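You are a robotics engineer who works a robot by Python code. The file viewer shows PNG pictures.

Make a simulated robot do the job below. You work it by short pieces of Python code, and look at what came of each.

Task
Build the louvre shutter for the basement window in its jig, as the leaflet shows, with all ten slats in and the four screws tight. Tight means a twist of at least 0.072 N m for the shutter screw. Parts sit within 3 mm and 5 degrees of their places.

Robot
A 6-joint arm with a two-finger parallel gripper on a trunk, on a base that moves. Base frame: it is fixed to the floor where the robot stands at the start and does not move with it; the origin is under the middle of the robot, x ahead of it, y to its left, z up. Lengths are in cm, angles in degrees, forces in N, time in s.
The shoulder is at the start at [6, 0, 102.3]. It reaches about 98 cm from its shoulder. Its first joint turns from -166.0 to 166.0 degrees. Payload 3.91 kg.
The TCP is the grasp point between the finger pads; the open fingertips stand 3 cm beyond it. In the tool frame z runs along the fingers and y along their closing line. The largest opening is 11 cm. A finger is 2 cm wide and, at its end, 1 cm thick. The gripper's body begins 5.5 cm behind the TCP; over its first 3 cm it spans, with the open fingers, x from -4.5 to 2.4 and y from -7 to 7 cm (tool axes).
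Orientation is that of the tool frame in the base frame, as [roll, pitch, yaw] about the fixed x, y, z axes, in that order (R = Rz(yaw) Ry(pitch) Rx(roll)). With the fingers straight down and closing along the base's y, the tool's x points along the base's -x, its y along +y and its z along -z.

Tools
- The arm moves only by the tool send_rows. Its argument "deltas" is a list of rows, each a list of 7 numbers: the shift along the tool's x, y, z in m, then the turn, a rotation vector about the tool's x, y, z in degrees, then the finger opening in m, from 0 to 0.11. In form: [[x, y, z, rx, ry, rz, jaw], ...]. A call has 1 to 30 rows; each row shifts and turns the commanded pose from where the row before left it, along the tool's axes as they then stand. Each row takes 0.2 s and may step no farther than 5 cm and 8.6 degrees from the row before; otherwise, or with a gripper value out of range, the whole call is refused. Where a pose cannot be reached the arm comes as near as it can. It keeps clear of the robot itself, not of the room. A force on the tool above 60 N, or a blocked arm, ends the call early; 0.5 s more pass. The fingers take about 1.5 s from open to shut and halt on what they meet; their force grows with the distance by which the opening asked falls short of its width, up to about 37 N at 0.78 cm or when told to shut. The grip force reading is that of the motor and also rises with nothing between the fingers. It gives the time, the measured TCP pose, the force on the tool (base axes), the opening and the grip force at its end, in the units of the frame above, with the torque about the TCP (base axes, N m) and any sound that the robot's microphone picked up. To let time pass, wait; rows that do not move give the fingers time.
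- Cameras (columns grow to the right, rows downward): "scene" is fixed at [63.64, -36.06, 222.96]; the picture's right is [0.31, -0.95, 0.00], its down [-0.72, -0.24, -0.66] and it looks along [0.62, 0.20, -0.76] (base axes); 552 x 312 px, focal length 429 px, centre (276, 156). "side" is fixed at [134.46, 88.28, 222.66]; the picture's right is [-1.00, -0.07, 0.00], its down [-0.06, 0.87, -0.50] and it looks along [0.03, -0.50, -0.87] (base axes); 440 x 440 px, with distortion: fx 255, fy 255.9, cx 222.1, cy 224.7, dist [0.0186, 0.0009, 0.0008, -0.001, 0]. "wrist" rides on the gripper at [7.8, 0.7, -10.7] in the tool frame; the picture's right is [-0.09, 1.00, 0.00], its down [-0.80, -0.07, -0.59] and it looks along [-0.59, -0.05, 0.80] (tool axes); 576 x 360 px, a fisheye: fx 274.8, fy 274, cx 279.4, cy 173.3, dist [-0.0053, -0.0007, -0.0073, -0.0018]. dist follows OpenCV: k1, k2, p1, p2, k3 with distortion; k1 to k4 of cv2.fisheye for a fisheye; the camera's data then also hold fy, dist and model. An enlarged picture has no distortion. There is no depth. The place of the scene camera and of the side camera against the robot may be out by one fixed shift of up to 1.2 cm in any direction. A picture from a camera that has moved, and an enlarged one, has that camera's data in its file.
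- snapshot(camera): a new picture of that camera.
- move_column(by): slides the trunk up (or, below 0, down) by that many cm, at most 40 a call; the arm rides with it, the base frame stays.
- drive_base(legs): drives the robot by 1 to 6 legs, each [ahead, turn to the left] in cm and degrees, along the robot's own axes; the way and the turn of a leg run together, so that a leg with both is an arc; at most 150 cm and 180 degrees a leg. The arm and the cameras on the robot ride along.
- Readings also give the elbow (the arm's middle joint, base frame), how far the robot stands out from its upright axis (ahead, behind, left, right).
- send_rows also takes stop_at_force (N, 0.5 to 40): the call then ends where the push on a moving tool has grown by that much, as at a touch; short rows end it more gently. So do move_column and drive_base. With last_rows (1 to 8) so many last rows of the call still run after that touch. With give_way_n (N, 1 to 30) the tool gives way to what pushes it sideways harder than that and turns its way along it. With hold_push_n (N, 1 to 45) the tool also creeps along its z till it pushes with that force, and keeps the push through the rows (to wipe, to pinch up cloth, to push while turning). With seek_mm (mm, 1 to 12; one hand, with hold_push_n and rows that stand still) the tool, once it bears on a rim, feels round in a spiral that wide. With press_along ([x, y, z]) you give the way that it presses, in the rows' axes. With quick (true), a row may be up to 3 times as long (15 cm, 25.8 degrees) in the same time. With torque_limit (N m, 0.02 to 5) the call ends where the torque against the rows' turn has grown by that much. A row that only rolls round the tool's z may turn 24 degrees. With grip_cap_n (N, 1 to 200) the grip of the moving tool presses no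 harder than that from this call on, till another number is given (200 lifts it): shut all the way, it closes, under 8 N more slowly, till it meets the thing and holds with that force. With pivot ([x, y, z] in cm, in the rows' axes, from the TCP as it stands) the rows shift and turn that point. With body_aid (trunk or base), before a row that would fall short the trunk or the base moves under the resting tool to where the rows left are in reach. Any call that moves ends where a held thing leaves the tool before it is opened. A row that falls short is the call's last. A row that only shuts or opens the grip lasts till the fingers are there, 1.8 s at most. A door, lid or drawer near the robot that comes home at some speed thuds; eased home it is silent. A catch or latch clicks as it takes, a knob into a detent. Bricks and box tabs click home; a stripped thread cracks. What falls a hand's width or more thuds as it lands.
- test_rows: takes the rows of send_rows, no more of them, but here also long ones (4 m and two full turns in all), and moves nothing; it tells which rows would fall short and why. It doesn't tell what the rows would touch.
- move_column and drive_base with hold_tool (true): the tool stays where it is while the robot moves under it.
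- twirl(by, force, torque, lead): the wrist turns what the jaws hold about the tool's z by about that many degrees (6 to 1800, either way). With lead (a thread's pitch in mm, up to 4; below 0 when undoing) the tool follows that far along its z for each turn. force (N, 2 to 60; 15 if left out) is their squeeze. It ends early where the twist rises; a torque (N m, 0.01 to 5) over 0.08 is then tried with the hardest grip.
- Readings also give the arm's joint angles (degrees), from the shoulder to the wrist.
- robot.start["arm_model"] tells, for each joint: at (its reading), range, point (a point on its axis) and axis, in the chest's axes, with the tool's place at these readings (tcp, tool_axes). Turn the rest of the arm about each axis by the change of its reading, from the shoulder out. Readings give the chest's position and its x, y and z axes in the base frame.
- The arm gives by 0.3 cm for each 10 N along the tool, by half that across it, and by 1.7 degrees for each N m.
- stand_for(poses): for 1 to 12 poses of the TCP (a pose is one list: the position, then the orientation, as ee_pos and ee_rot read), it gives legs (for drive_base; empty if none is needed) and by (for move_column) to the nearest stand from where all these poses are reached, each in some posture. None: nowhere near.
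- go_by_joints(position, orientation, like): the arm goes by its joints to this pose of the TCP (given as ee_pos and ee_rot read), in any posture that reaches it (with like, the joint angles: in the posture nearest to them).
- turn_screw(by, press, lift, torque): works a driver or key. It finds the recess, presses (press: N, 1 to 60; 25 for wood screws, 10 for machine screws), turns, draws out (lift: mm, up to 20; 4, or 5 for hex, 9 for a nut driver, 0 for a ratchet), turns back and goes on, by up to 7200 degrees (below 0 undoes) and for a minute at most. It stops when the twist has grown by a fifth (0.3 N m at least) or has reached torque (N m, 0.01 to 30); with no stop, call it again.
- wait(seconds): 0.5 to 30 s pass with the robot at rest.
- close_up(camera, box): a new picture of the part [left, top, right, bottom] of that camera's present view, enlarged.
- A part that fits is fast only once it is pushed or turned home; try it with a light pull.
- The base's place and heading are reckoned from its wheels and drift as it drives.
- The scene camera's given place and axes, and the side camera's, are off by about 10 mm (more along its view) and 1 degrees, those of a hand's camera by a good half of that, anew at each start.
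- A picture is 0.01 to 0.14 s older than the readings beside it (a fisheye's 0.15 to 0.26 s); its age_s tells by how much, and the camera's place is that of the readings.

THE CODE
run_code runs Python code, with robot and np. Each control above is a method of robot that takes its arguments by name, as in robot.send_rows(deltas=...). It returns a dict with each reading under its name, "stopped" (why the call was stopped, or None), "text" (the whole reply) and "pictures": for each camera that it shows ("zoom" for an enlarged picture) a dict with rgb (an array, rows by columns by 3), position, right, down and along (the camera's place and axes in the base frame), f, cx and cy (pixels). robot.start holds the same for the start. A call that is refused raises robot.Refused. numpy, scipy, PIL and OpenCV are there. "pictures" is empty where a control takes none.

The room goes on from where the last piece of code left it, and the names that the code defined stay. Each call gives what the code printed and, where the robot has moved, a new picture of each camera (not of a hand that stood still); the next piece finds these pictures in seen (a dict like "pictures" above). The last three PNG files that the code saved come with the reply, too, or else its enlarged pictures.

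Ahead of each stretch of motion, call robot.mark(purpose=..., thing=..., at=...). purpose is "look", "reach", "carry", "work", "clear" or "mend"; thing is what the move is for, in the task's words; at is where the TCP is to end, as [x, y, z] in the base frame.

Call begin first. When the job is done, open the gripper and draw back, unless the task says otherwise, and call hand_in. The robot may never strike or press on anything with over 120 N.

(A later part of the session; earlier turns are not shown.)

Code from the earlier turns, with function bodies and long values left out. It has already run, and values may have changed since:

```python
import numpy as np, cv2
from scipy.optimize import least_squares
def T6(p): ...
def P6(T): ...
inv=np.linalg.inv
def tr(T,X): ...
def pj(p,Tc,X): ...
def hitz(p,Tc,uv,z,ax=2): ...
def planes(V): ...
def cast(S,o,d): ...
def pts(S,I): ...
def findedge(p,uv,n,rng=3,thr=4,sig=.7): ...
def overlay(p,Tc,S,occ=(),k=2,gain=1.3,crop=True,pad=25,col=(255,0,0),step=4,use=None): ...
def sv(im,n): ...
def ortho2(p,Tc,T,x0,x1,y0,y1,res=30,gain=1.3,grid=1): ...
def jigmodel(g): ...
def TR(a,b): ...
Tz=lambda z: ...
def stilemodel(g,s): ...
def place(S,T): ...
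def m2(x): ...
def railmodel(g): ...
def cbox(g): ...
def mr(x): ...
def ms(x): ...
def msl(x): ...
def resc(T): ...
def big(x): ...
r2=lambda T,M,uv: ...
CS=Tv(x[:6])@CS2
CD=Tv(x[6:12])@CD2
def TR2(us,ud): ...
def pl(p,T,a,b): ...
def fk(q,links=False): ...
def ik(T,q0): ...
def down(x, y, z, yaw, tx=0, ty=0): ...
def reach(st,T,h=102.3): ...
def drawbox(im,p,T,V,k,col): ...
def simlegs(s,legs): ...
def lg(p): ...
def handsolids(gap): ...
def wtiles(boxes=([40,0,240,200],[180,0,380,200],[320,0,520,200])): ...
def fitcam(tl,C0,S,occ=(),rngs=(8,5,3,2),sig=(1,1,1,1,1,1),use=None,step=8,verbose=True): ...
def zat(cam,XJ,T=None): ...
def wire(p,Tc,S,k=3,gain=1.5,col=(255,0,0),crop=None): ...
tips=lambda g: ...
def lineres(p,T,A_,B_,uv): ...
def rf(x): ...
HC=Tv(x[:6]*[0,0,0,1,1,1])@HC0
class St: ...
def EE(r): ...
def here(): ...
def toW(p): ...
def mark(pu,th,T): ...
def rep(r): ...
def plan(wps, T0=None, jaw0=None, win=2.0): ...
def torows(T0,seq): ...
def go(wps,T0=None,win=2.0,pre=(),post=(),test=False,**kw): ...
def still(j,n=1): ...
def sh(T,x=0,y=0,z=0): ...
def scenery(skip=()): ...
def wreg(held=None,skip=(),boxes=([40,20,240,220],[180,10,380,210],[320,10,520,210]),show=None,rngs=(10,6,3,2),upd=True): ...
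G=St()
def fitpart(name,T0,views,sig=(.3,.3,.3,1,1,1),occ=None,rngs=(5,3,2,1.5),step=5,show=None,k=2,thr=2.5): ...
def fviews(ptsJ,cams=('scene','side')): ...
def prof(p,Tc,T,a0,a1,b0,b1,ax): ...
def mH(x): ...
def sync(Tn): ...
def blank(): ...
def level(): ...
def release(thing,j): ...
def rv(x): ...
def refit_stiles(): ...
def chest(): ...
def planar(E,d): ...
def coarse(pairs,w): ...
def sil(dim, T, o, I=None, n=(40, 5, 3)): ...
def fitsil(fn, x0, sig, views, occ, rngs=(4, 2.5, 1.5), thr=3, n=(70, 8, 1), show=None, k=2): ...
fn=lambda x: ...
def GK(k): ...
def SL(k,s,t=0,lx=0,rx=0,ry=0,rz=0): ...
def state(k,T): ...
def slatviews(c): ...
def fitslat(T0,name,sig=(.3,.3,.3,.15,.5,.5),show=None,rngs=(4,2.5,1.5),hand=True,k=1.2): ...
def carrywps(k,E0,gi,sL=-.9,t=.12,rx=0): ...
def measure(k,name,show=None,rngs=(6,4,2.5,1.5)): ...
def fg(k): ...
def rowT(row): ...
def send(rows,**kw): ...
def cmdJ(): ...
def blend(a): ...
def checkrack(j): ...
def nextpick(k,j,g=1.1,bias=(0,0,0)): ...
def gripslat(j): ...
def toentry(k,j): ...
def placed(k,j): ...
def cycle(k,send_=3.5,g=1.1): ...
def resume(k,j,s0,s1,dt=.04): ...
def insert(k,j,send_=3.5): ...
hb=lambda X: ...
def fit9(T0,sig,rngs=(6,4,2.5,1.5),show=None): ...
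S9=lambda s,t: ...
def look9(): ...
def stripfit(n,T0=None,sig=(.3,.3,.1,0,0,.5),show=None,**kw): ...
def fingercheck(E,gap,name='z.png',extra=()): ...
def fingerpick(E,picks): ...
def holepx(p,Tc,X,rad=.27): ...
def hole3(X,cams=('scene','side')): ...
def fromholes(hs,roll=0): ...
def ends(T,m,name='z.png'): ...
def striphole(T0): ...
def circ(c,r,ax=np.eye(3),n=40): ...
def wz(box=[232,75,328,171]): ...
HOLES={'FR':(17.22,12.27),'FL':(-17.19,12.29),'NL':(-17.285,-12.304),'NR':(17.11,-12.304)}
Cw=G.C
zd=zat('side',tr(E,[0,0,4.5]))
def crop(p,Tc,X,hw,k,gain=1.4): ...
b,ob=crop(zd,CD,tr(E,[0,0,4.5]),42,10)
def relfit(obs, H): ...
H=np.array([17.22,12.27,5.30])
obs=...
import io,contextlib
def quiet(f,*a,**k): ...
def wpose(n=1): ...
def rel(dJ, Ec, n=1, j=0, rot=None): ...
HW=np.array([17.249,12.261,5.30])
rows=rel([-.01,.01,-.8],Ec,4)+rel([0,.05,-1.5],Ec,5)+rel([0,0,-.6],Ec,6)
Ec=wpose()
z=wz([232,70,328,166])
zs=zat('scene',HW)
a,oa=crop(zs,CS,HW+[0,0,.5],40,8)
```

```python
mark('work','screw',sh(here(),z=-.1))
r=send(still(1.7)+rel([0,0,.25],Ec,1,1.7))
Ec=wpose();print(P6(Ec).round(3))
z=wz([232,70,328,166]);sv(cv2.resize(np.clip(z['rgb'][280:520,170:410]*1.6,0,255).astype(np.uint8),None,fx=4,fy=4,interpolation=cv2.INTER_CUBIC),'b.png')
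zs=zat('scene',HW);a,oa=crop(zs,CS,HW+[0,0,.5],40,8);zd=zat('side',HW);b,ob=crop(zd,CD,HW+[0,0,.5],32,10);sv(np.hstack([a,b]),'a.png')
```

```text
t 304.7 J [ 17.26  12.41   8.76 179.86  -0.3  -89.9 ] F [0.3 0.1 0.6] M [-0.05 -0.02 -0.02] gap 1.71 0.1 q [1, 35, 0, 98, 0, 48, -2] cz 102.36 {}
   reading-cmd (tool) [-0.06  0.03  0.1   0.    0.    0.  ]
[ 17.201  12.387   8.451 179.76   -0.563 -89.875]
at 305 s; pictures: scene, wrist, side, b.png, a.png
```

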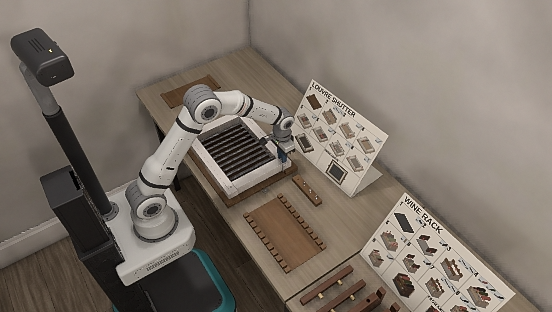

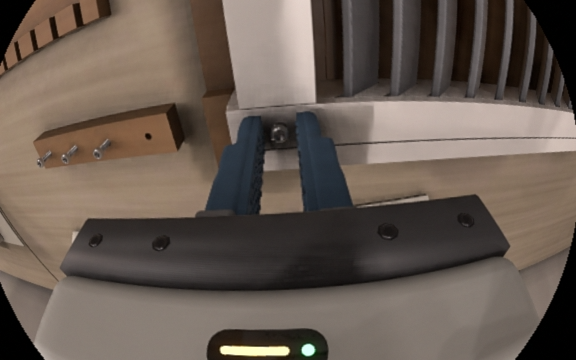

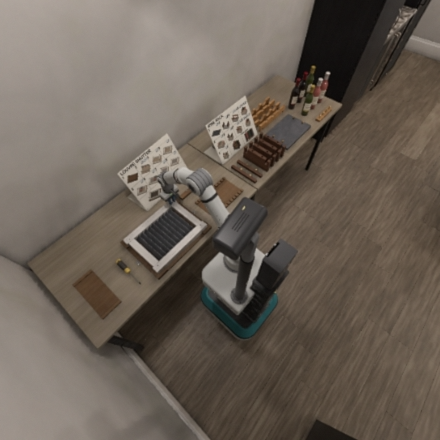

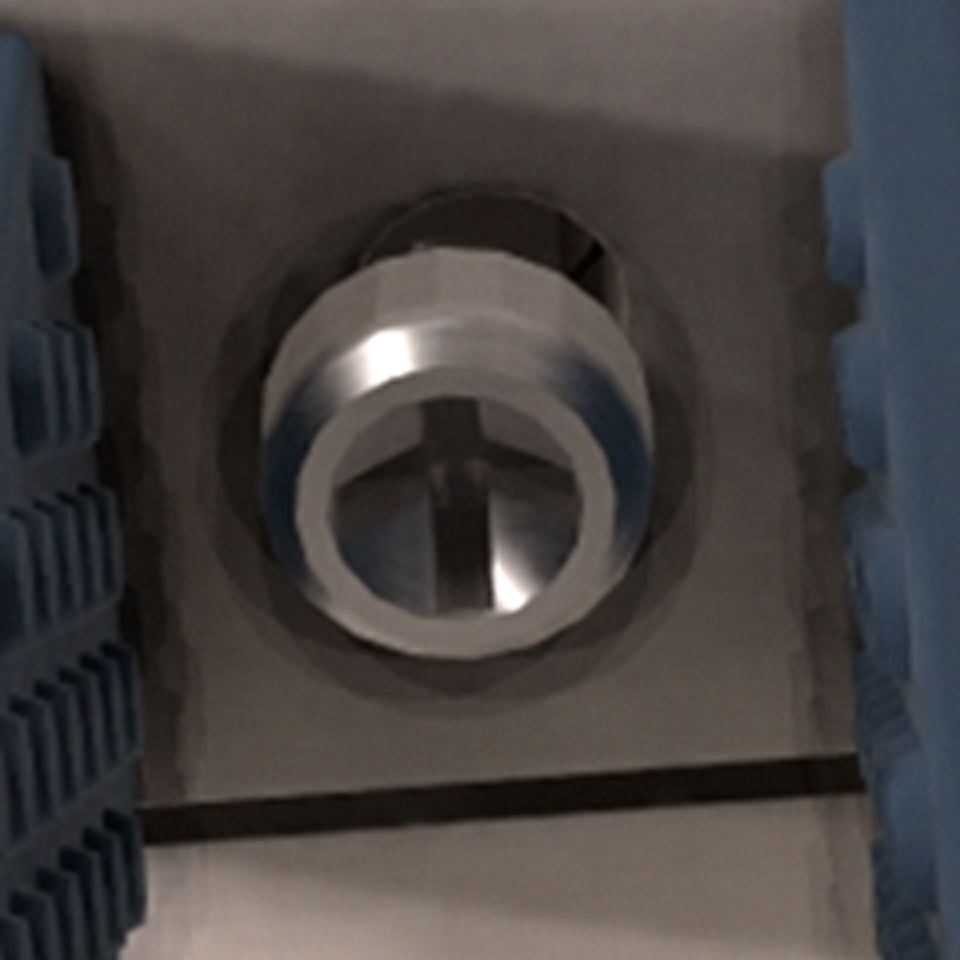

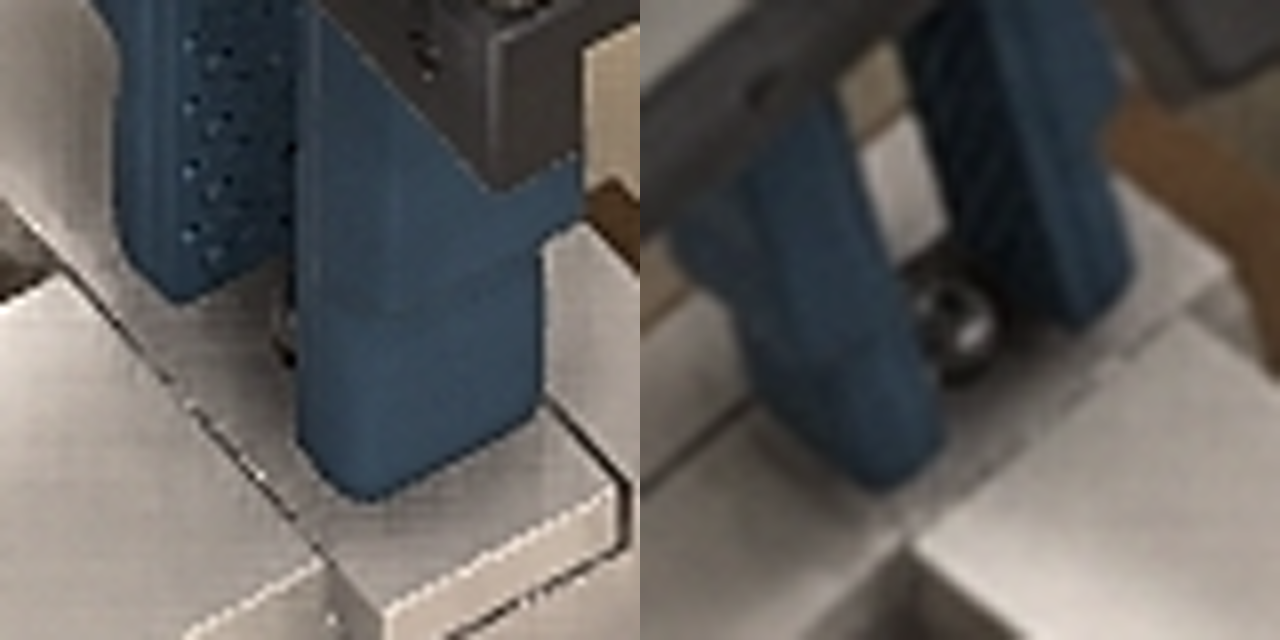

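```python
def twirl(by,lead,torque=.12,force=15):
    r=robot.twirl(by=by,force=force,torque=torque,lead=lead);print(r['text']);G.r=r;G.log.append({k:v for k,v in r.items() if k!='pictures'});G.cmd=EE(r);G.jaw=r['finger_gap']
    print('J',P6(here()).round(2));return r
def look(Hh,k=4):
    z=wz([232,70,328,166]);sv(cv2.resize(np.clip(z['rgb'][280:520,170:410]*1.6,0,255).astype(np.uint8),None,fx=k,fy=k,interpolation=cv2.INTER_CUBIC),'b.png')
    zs=zat('scene',Hh);a,oa=crop(zs,CS,Hh+[0,0,.5],40,8);zd=zat('side',Hh);b,ob=crop(zd,CD,Hh+[0,0,.5],32,10);sv(np.hstack([a,b]),'a.png')
    return z
r=twirl(720,.5)
z=look(HW)
```

```text
t: 349.1
ee_pos: [178.63, -2.18, 90.3]
ee_rot: [-179.0, 0.3, 144.2]
contact_force: [0.1, -1.1, 0.9]
mean force: [-0.15, -0.4, 0.58]
wrist_torque: [0.0, 0.02, -0.01]
finger_gap: 1.5
finger_force: 0.0
joint angles: [0.9, 34.5, 0.0, 98.0, -1.2, 47.1, -0.2]
elbow: [154.83, 15.9, 133.5]
trunk travel left (down, up): [-44.8, 16.2]
robot x, y, heading: [129.31, 34.97, -35.9]
stands out: [66.2, 26.0, 26.3, 26.3]
chest position: [129.23, 34.99, 102.36]
chest axes: [[0.8096, -0.587, -0.0001], [0.587, 0.8096, 0.0], [0.0001, -0.0001, 1.0]]
fingers rolled: 720.0
strokes: 6
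J [  17.31   12.44    8.56 -179.14    0.    -90.6 ]
at 349 s; pictures: scene, wrist, side, b.png, a.png
```

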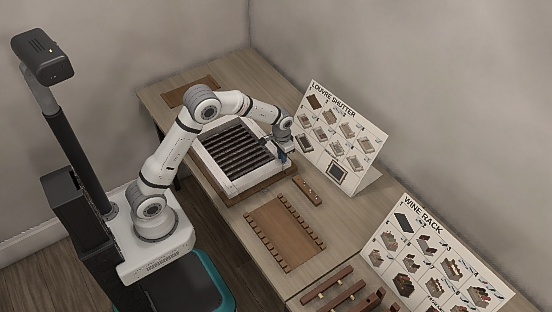

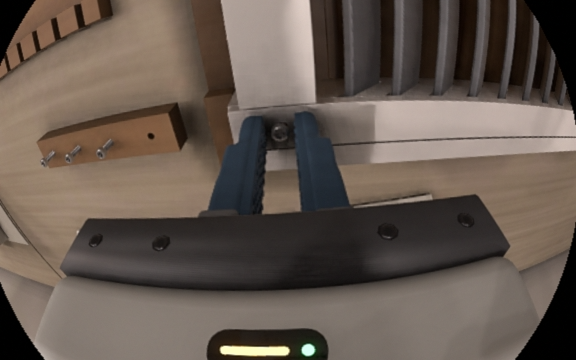

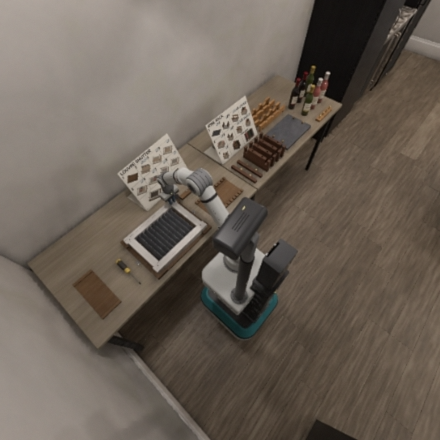

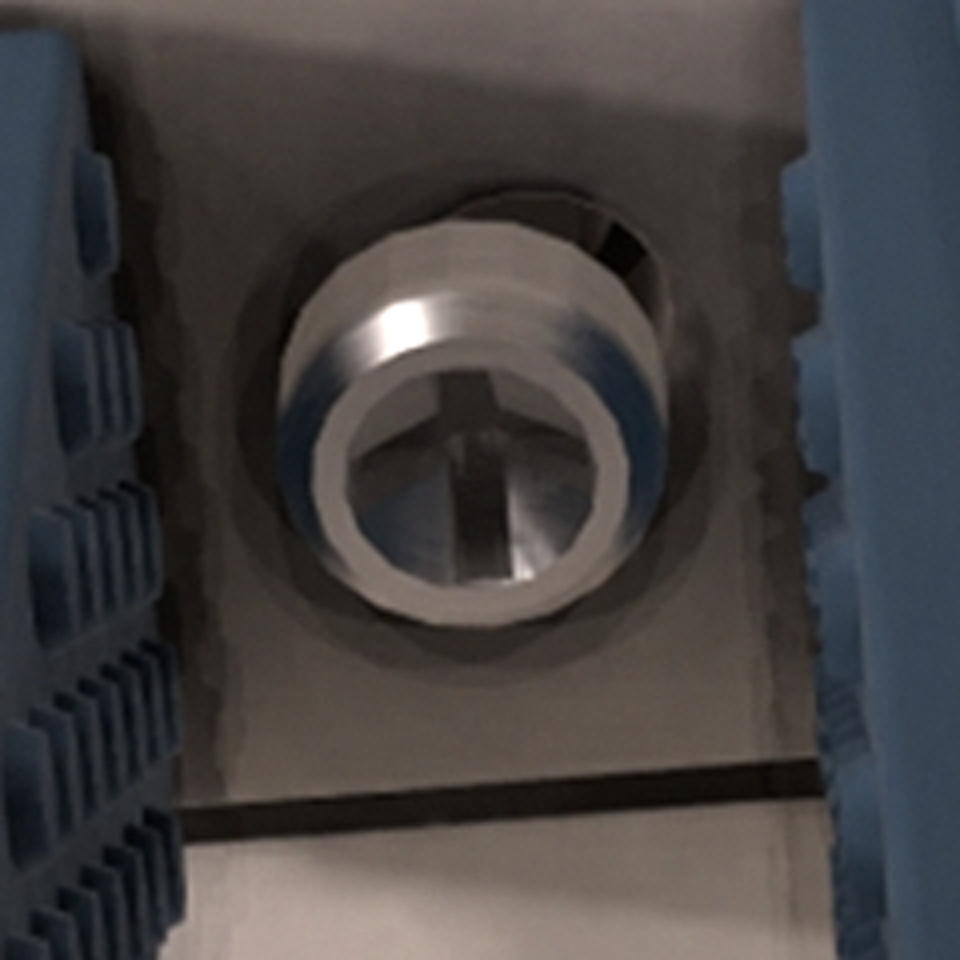

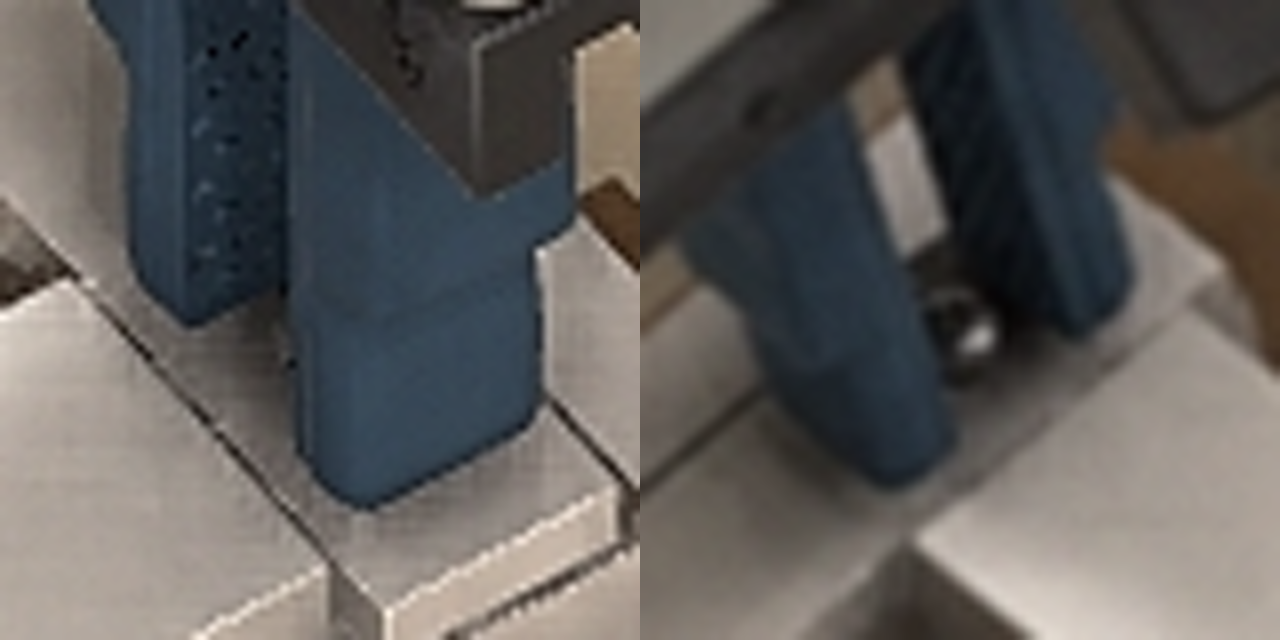

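```python
r=twirl(1080,.2)
z=look(HW)
```

```text
t: 412.0
ee_pos: [178.64, -2.09, 90.54]
ee_rot: [-180.0, 2.1, 81.4]
contact_force: [-0.2, 0.2, 0.6]
mean force: [-0.07, -0.06, 0.03]
wrist_torque: [0.02, 0.03, 0.02]
finger_gap: 1.56
finger_force: 0.1
joint angles: [0.5, 34.1, 0.0, 98.5, -2.5, 46.4, 63.8]
elbow: [154.74, 16.64, 133.22]
trunk travel left (down, up): [-44.8, 16.2]
robot x, y, heading: [129.31, 34.97, -35.9]
stands out: [67.7, 26.0, 26.3, 26.3]
chest position: [129.24, 34.99, 102.36]
chest axes: [[0.8096, -0.587, -0.0002], [0.587, 0.8096, 0.0], [0.0002, -0.0001, 1.0]]
fingers rolled: 929.0
strokes: 8
J [  17.23   12.4     8.8  -179.8     1.84 -153.39]
at 412 s; pictures: scene, wrist, side, b.png, a.png
```

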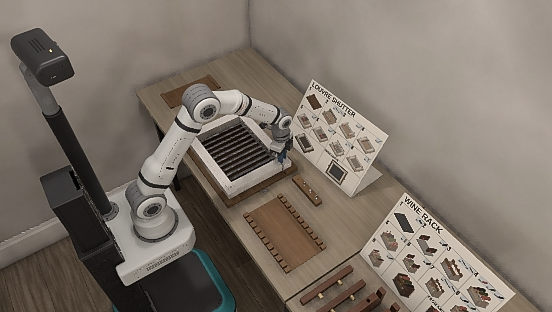

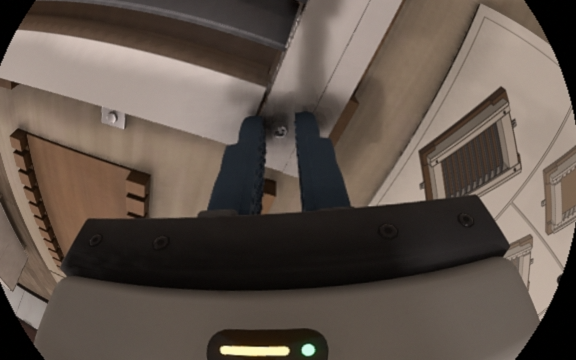

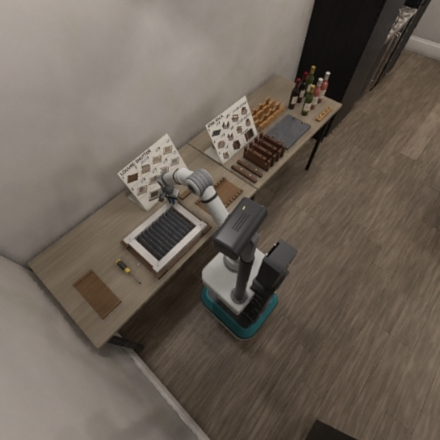

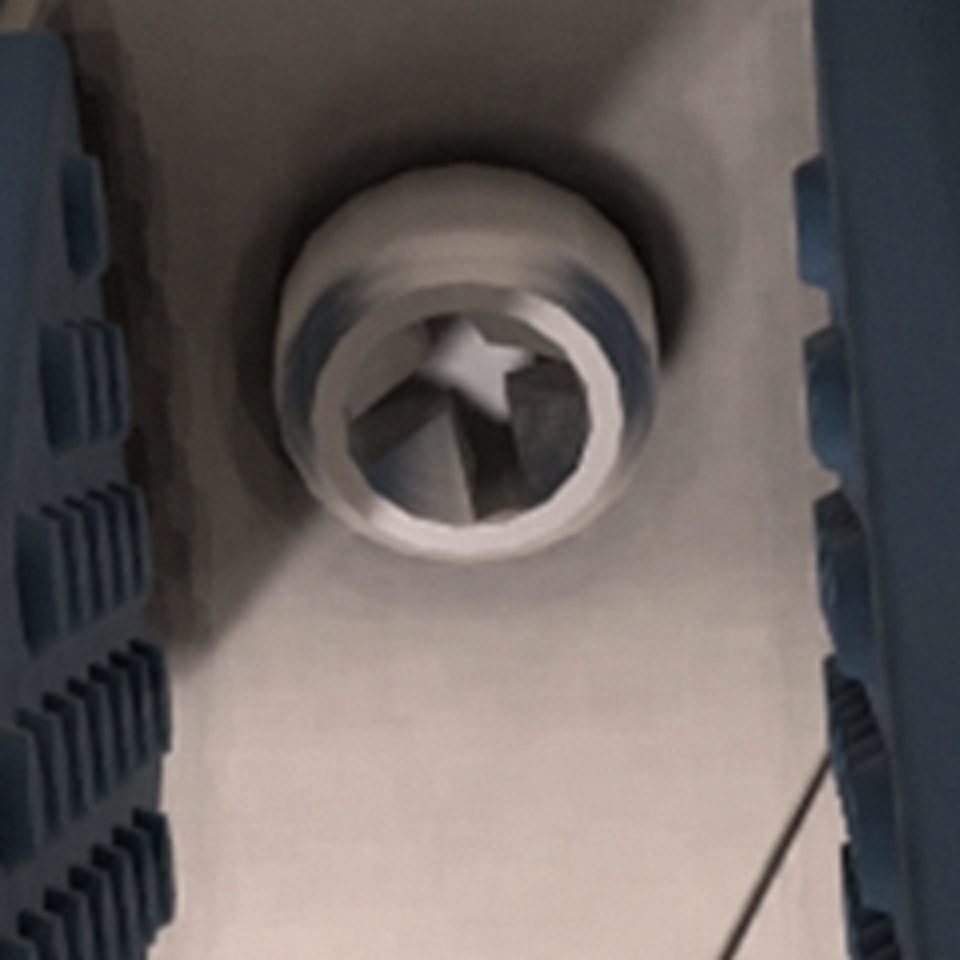

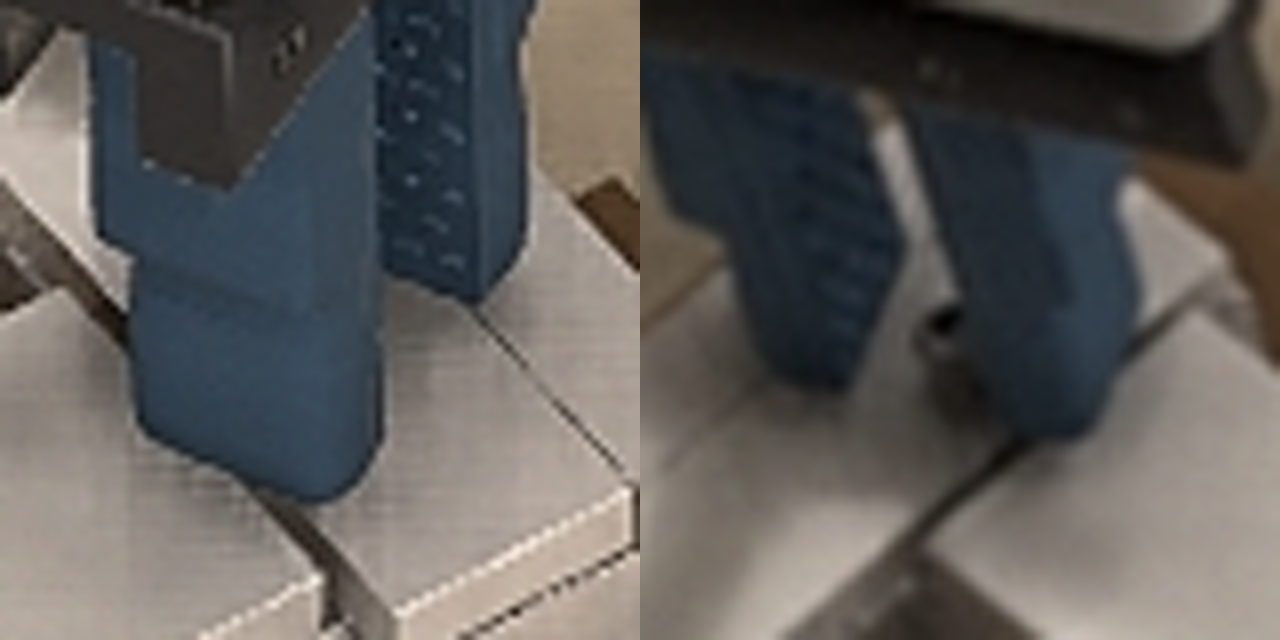

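```python
print({k:v for k,v in G.r.items() if k not in('text','pictures')})
print({k:v for k,v in G.log[-2].items() if k in('stopped','strokes')})
z=wz([190,20,390,220]);sv(np.clip(cv2.resize(z['rgb'],None,fx=2,fy=2,interpolation=cv2.INTER_CUBIC)*1.4,0,255).astype(np.uint8),'b.png')
zs=zat('scene',HW);sv(np.clip(cv2.resize(zs['rgb'],None,fx=3,fy=3,interpolation=cv2.INTER_CUBIC)*1.3,0,255).astype(np.uint8),'a.png')
zs=zat('scene',[-17.2,12.3,5.3]);sv(np.clip(cv2.resize(zs['rgb'],None,fx=3,fy=3,interpolation=cv2.INTER_CUBIC)*1.3,0,255).astype(np.uint8),'c.png')
for k in('FL','NL','NR'):
    try: print(k);hole3([*HOLES[k],5.3])
    except Exception as e: print(e)
print(list(G.parts))
```

```text
{'stopped': None, 't': 412.0, 'ee_pos': [178.64, -2.09, 90.54], 'ee_rot': [-180.0, 2.1, 81.4], 'contact_force': [-0.2, 0.2, 0.6], 'mean force': [-0.07, -0.06, 0.03], 'wrist_torque': [0.02, 0.03, 0.02], 'finger_gap': 1.56, 'finger_force': 0.1, 'joint angles': [0.5, 34.1, 0.0, 98.5, -2.5, 46.4, 63.8], 'elbow': [154.74, 16.64, 133.22], 'trunk travel left (down, up)': [-44.8, 16.2], 'robot x, y, heading': [129.31, 34.97, -35.9], 'stands out': [67.7, 26.0, 26.3, 26.3], 'chest position': [129.24, 34.99, 102.36], 'chest axes': [[0.8096, -0.587, -0.0002], [0.587, 0.8096, 0.0], [0.0002, -0.0001, 1.0]], 'fingers rolled': 929.0, 'strokes': 8}
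{'stopped': None, 'strokes': 6}
FL
   hole [-17.279  12.214   5.557] miss 0.011 contrast 120
NL
   hole [-17.411 -12.158   6.129] miss 0.477 contrast 126
NR
   hole [ 17.118 -12.314   5.323] miss 0.004 contrast 118
['A', 'B', 'r1', 'r2', 'p1', 'p2', 's0', 's1', 's2', 's3', 's4', 's5', 's6', 's7', 's8', 's9', 'blk']
at 412 s; pictures: b.png, a.png, c.png
```

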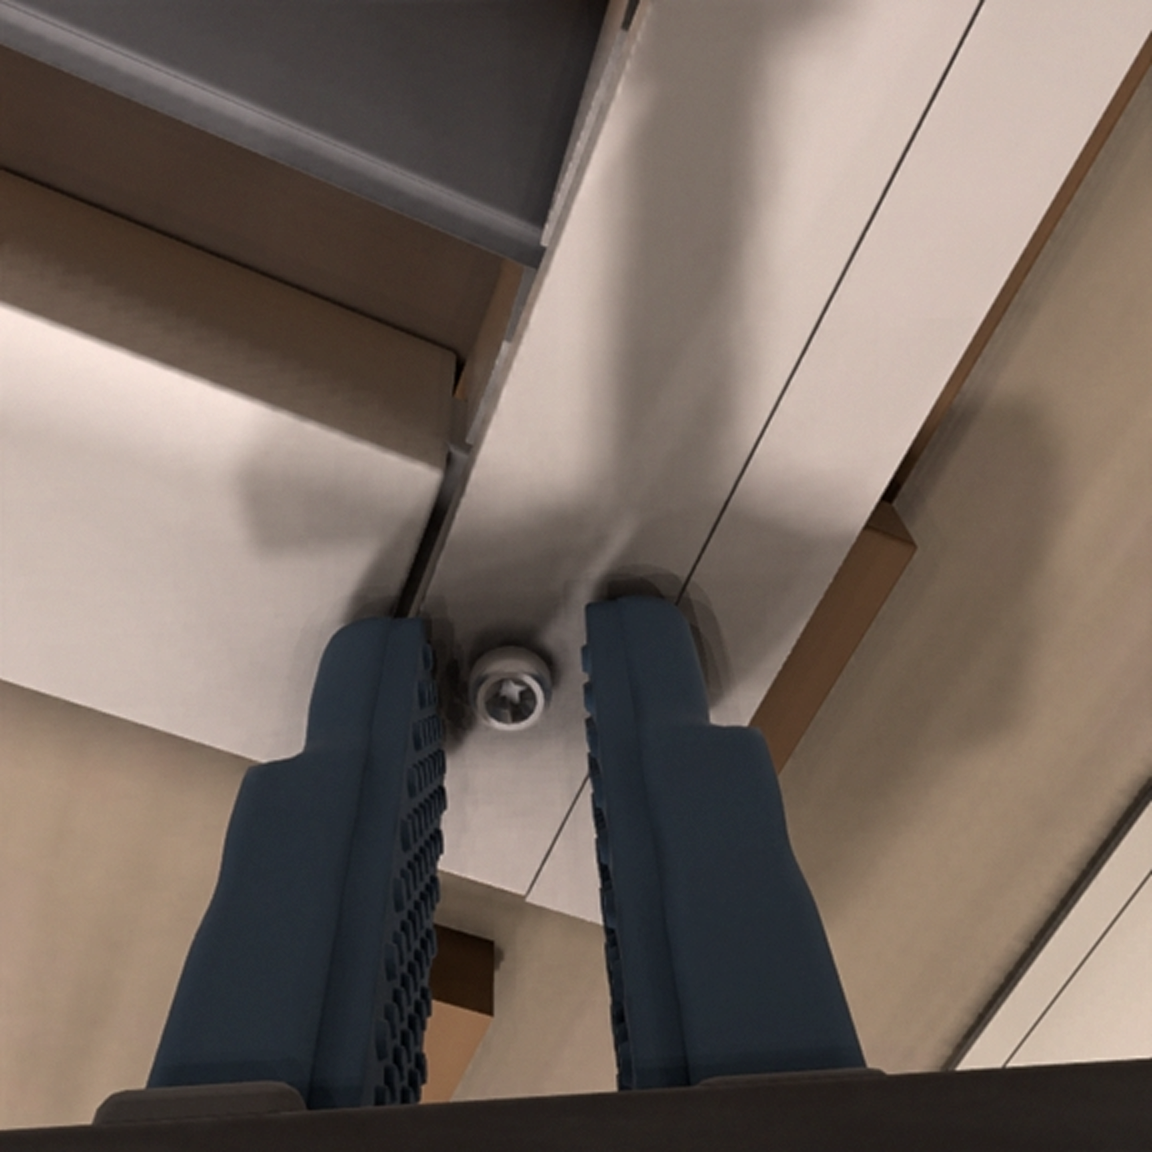

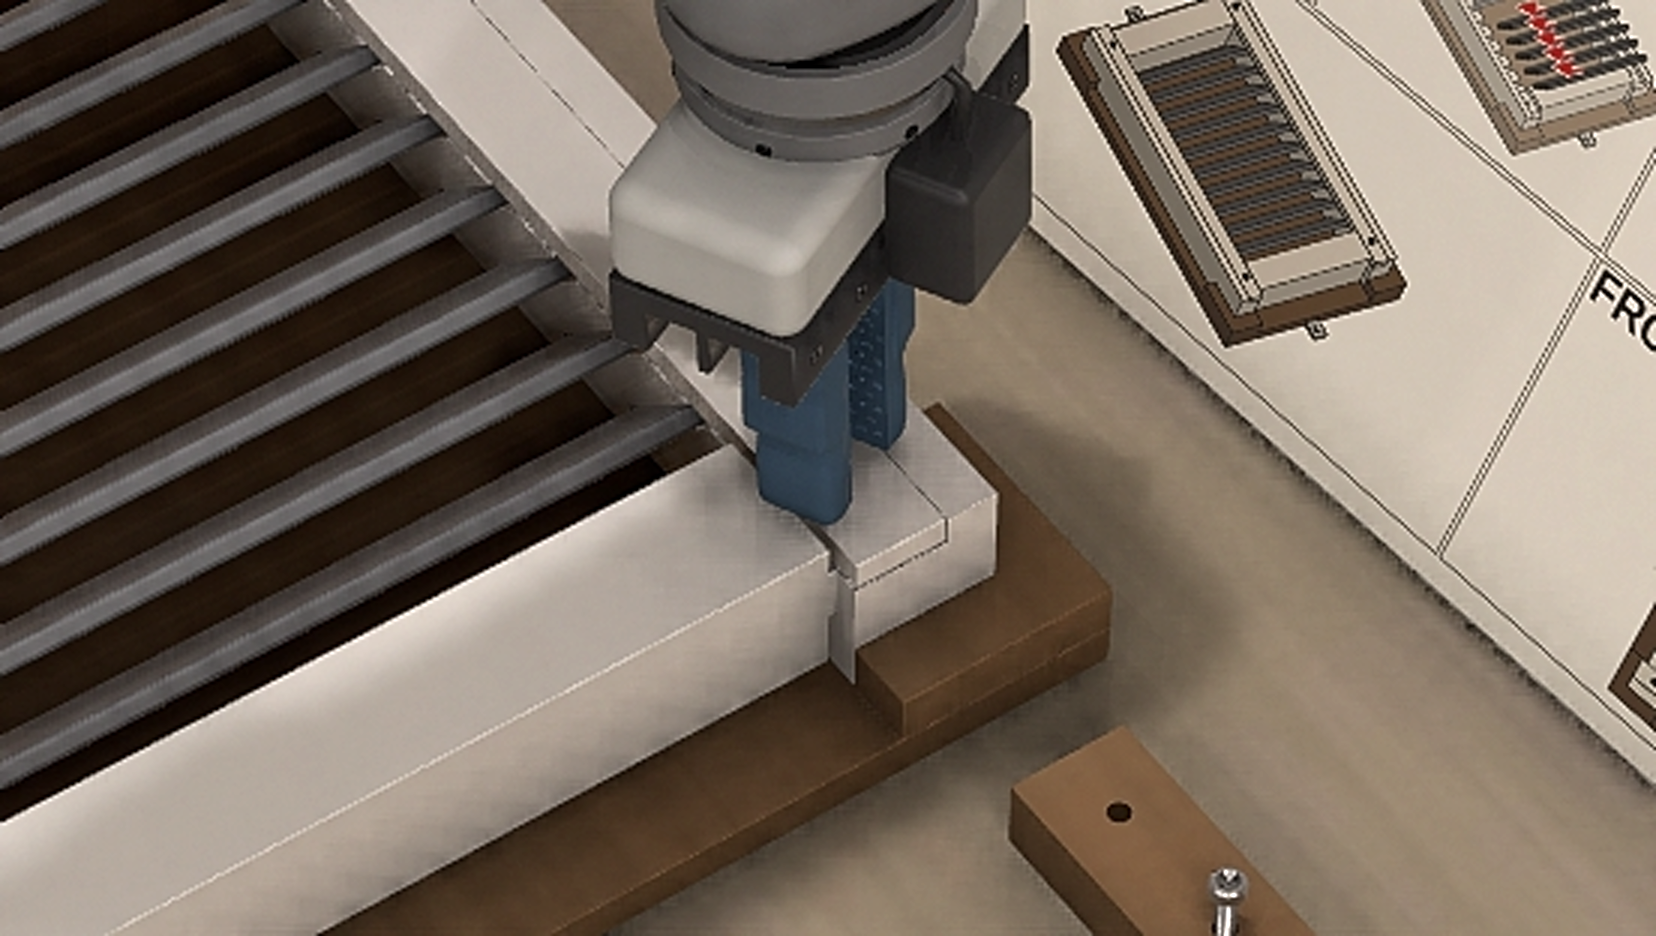

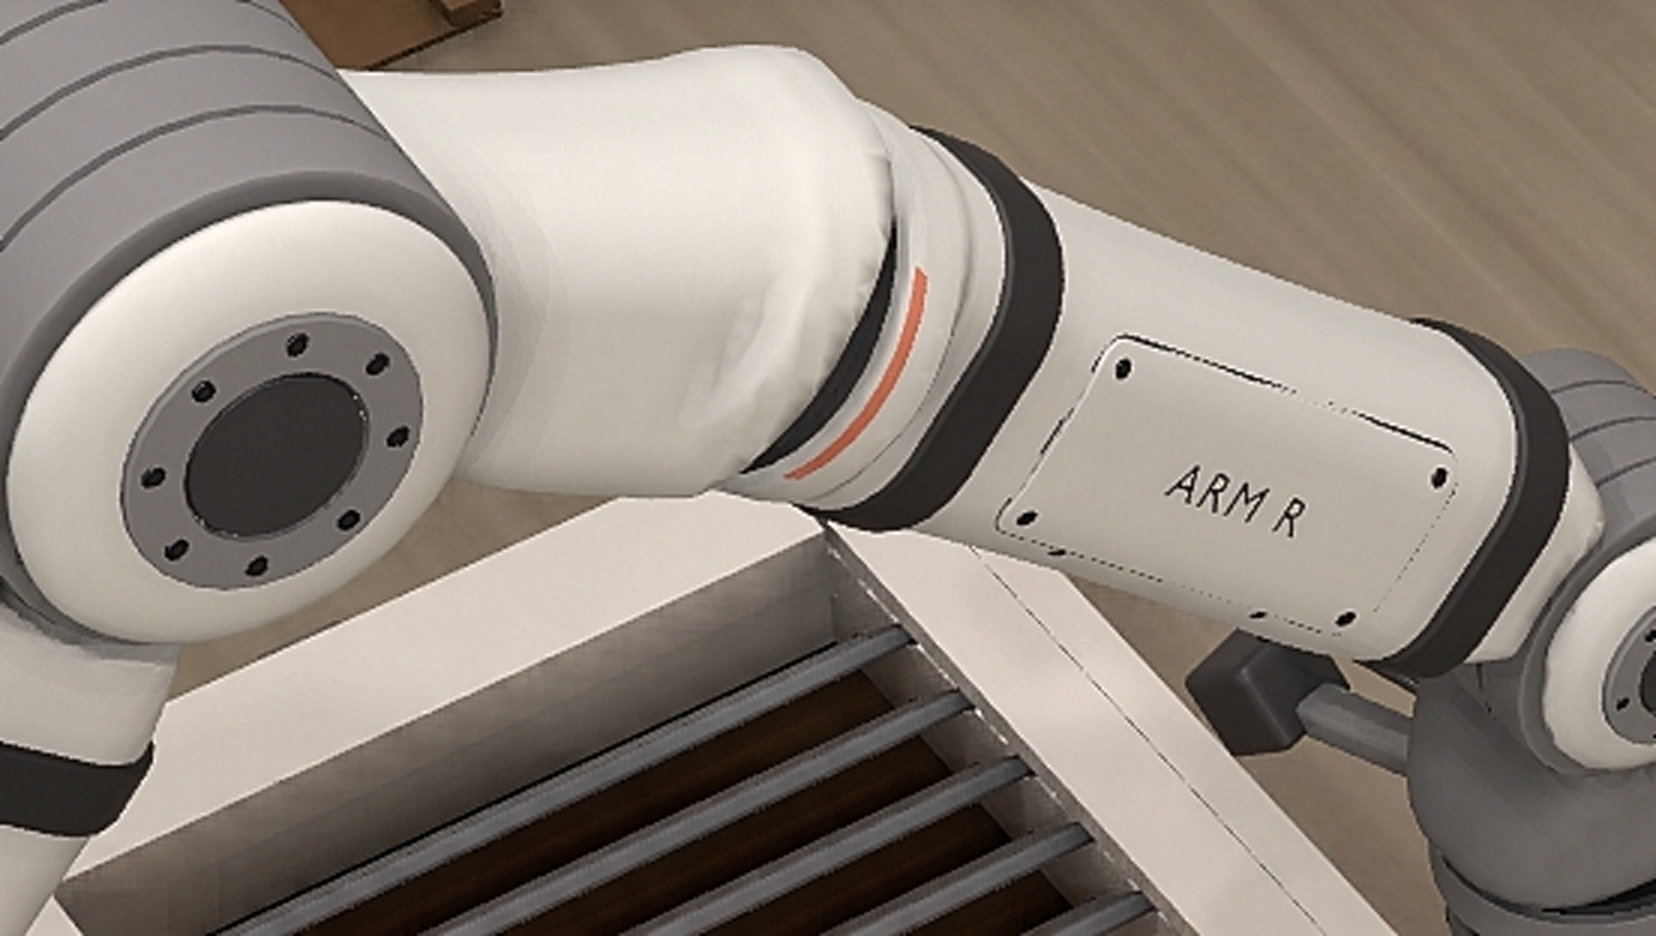

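```python
for k,(m,T) in G.parts.items():
    if k[0]!='s': print(k,P6(T).round(3),[ (np.array(b).min(0).round(2).tolist(),np.array(b).max(0).round(2).tolist()) for b in m][:6])
Ec=wreg(upd=False,show='a.png')
```

```text
A [-0.015 11.077  1.09  -0.    -0.003  0.007] [([-20.0, 2.6, 0.0], [20.0, 4.0, 4.2]), ([-20.0, 0.0, 0.0], [-19.25, 2.6, 3.4]), ([19.25, 0.0, 0.0], [20.0, 2.6, 3.4]), ([-19.25, 0.0, 0.0], [-15.16, 2.6, 1.8]), ([15.16, 0.0, 0.0], [19.25, 2.6, 1.8]), ([-15.16, 1.0, 0.0], [15.16, 2.6, 3.4])]
B [ -0.031 -11.039   1.122   0.     -0.034  -0.009] [([-20.0, -4.0, 0.0], [20.0, -2.6, 4.2]), ([-20.0, -2.6, 0.0], [-19.25, -0.0, 3.4]), ([19.25, -2.6, 0.0], [20.0, -0.0, 3.4]), ([-19.25, -2.6, 0.0], [-15.16, -0.0, 1.8]), ([15.16, -2.6, 0.0], [19.25, -0.0, 1.8]), ([-15.16, -2.6, 0.0], [15.16, -1.0, 3.4])]
r1 [-17.235  -0.008   1.375  -0.      0.055  89.886] [([-10.94, -2.01, 0.0], [10.94, 2.01, 3.9]), ([-13.55, -2.01, 1.6], [-10.94, 2.01, 3.09]), ([10.94, -2.01, 1.6], [13.55, 2.01, 3.09])]
r2 [17.172  0.021  1.385 -0.     0.025 89.824] [([-10.94, -2.01, 0.0], [10.94, 2.01, 3.9]), ([-13.55, -2.01, 1.6], [-10.94, 2.01, 3.09]), ([10.94, -2.01, 1.6], [13.55, 2.01, 3.09])]
p1 [ -0.087 -12.301   4.499   0.2    -0.02    0.001] [([-20.0, -1.27, 0.0], [20.0, 1.27, 0.78])]
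p2 [ 0.015 12.281  4.522  0.4   -0.045 -0.034] [([-20.0, -1.27, 0.0], [20.0, 1.27, 0.78])]
blk [0. 0. 0. 0. 0. 0.] [([24.98, 11.93, -0.1], [40.98, 15.14, 1.88])]
  (samples, inliers, med): [(386, 171, 0.43), (460, 201, 0.53), (231, 138, 0.22)]
  wreg shift [-0.052 -0.252 -0.052] turn [1.89 1.11 0.31] sd [0.005 0.007 0.004 0.026 0.019 0.011] -> [  17.18   12.15    8.75  178.01    1.71 -153.15]
at 412 s; pictures: a.png
```

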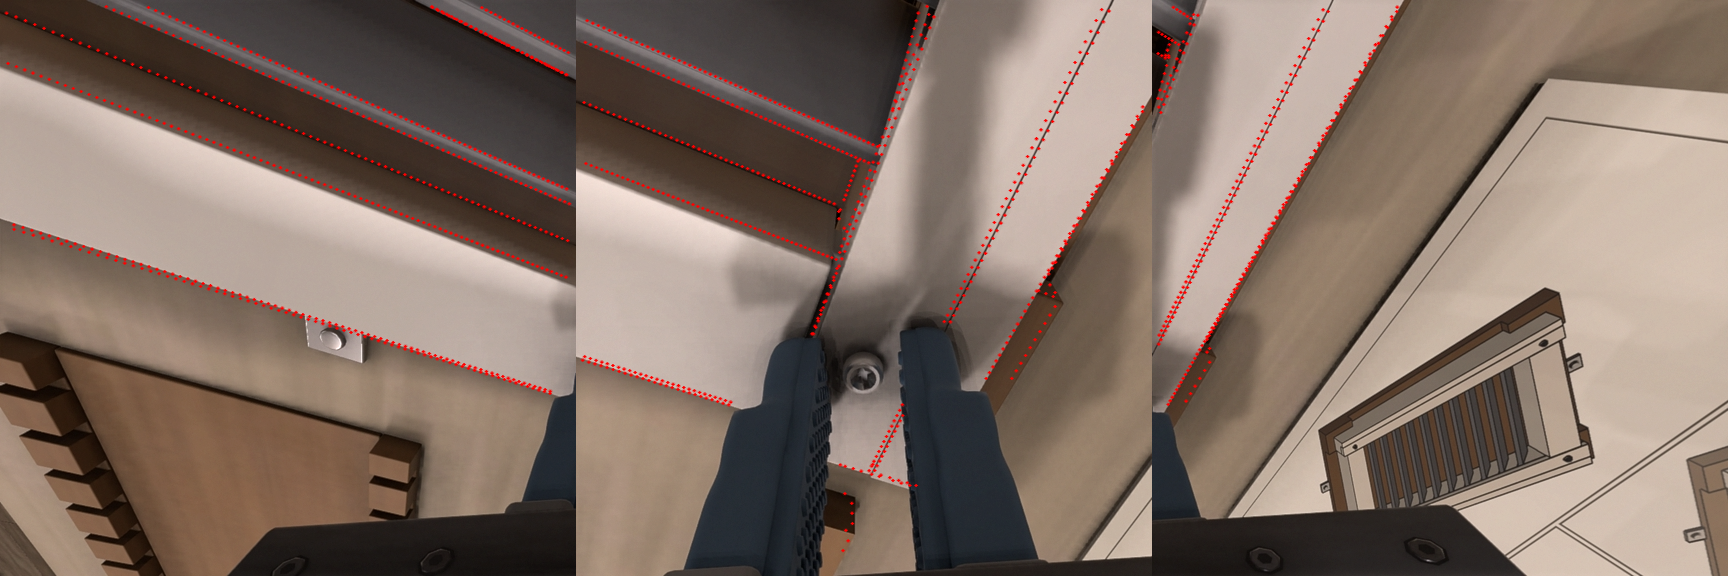

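```python
old={k:v[1].copy() for k,v in G.parts.items()}
pts_=[[14,11,4],[14,-8,4],[0,12,4],[-12,10,4],[0,-12,4],[-14,-8,4]]
views=[(zat('scene',X),CS) for X in pts_[:3]]+[(zat('side',X),CD) for X in ([12,6,4],[-12,6,4])]
for k in('A','r2','p2','r1','B'):
    fitpart(k,G.parts[k][1],views,sig=(.3,.3,.3,.5,.5,.5),rngs=(3,2,1.5,1.2))
S=scenery();occ=place(handsolids(G.r['finger_gap']),here())
p_=views[0][0];uv=pj(p_,CS,[17.2,12,4.5]).round()
sv(wire(p_,CS,place(G.parts['A'][0][:3],G.parts['A'][1])+place(*G.parts['r2'])+place(*G.parts['p2']),10,1.2,crop=(uv[0]-70,uv[1]-40,uv[0]+70,uv[1]+70)),'a.png')
a,oa=crop(p_,CS,[19,11.5,4.2],40,14,1.2);sv(a,'b.png')
```

```text
(samples, inliers, med): [(58, 53, 0.12), (6, 5, 0.06), (90, 75, 0.2), (82, 79, 0.05), (97, 95, 0.2)]
  part A d [-0.014  0.017 -0.008  0.193 -0.041 -0.068] sd [0.018 0.016 0.028 0.191 0.119 0.066] -> [-0.029 11.094  1.082  0.193 -0.044 -0.061]
  (samples, inliers, med): [(143, 143, 0.06), (177, 177, 0.06), (11, 11, 0.1), (106, 106, 0.06), (25, 25, 0.21)]
  part r2 d [-0.117 -0.042 -0.007  0.293  0.017  0.104] sd [0.03  0.006 0.006 0.08  0.055 0.035] -> [17.214 -0.096  1.378  0.293  0.042 89.928]
  (samples, inliers, med): [(40, 40, 0.04), (2, 2, 0.12), (68, 68, 0.04), (66, 66, 0.15), (73, 73, 0.14)]
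  part p2 d [-0.091  0.094  0.083  0.239  0.069  0.023] sd [0.026 0.023 0.043 0.382 0.163 0.09 ] -> [-0.076 12.375  4.605  0.64   0.024 -0.01 ]
  (samples, inliers, med): [(0, 0, None), (0, 0, None), (57, 53, 0.1), (14, 14, 0.09), (114, 114, 0.08)]
  part r1 d [-0.051 -0.009 -0.006 -0.137 -0.009  0.119] sd [0.046 0.007 0.013 0.119 0.131 0.04 ] -> [-17.226  -0.059   1.369  -0.137   0.046  90.004]
  (samples, inliers, med): [(0, 0, None), (123, 120, 0.03), (0, 0, None), (79, 76, 0.14), (60, 40, 0.14)]
  part B d [-0.008 -0.035  0.21   0.301  0.496  0.121] sd [0.034 0.016 0.051 0.089 0.169 0.064] -> [ -0.038 -11.073   1.332   0.302   0.462   0.113]
at 412 s; pictures: a.png, b.png
```

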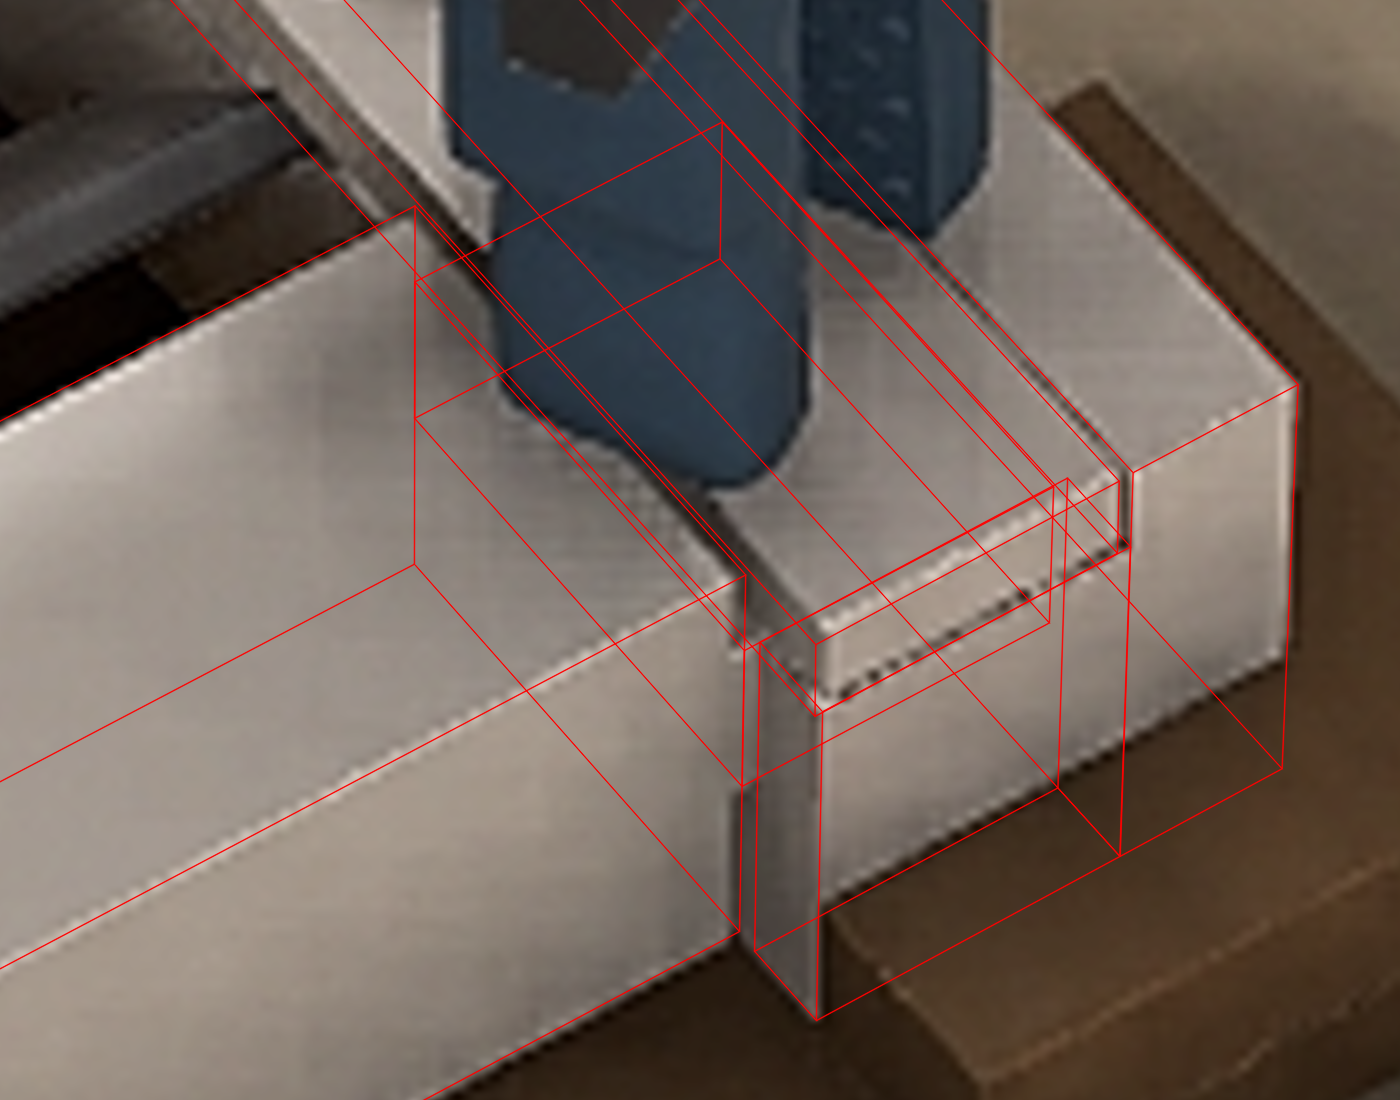

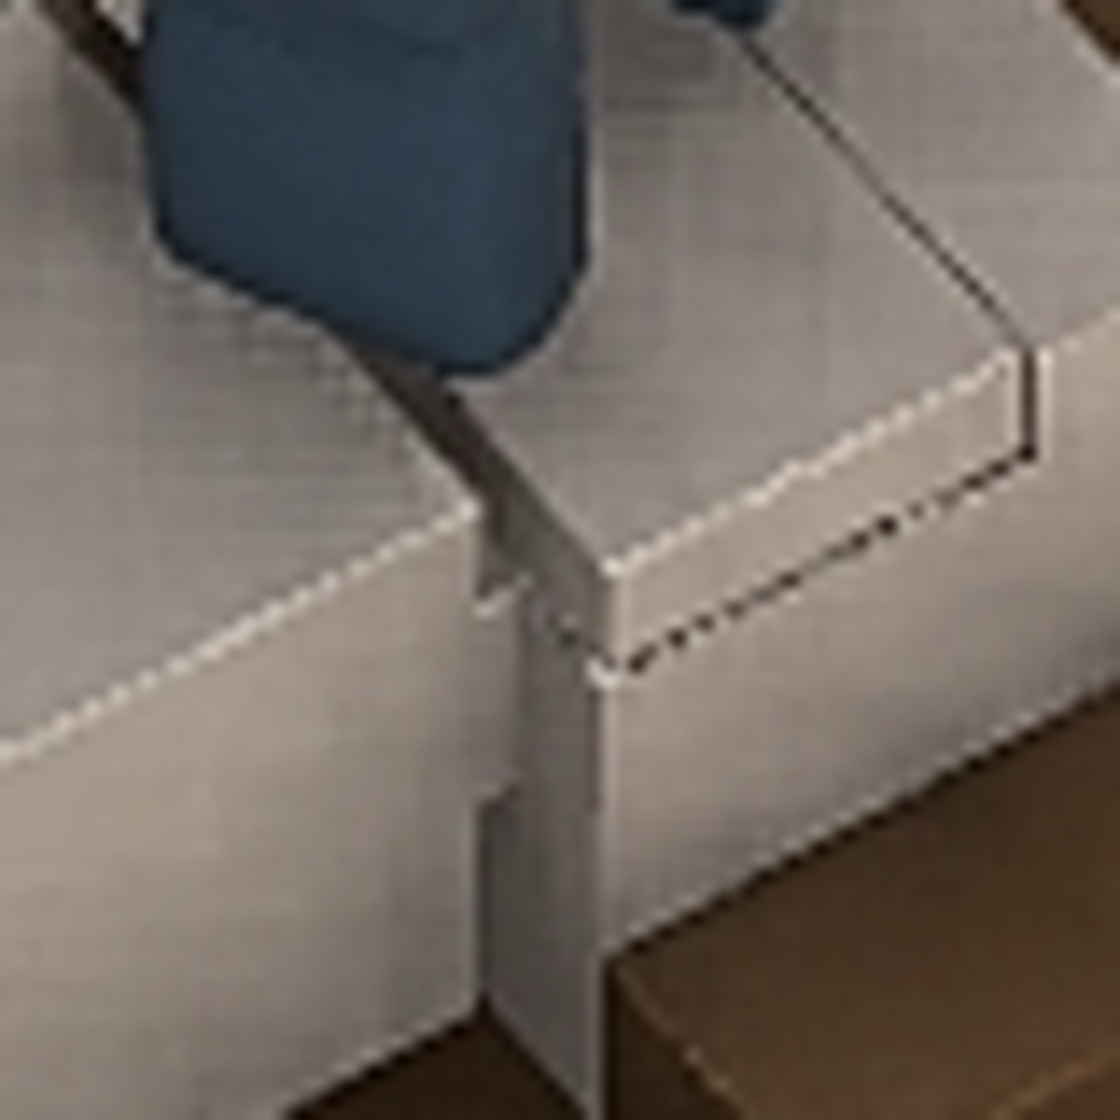

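```python
G.parts['r2']=(G.parts['r2'][0],T6([17.214,-.096,1.378,0,0,89.93]));G.parts['p2']=(G.parts['p2'][0],T6([-.05,12.385,4.54,0,0,-.01]))
Ec=wreg(upd=False,rngs=(6,3,2,1.5))
E=here()
fingercheck(E,G.r['finger_gap']+.12,'a.png')
z=wz([262,110,298,146]);print(z['rgb'].shape,z['f']);sv(np.clip(cv2.resize(z['rgb'],None,fx=1.7,fy=1.7,interpolation=cv2.INTER_CUBIC)*1.8,0,255).astype(np.uint8),'b.png')
```

```text
(samples, inliers, med): [(335, 74, 0.13), (364, 135, 0.25), (121, 93, 0.1)]
  wreg shift [ 0.182 -0.093 -0.492] turn [2.21 0.66 0.23] sd [0.006 0.014 0.006 0.046 0.027 0.016] -> [  17.41   12.31    8.31  177.93    2.25 -153.24]
(576, 576, 3) 2148.7
at 412 s; pictures: a.png, b.png
```

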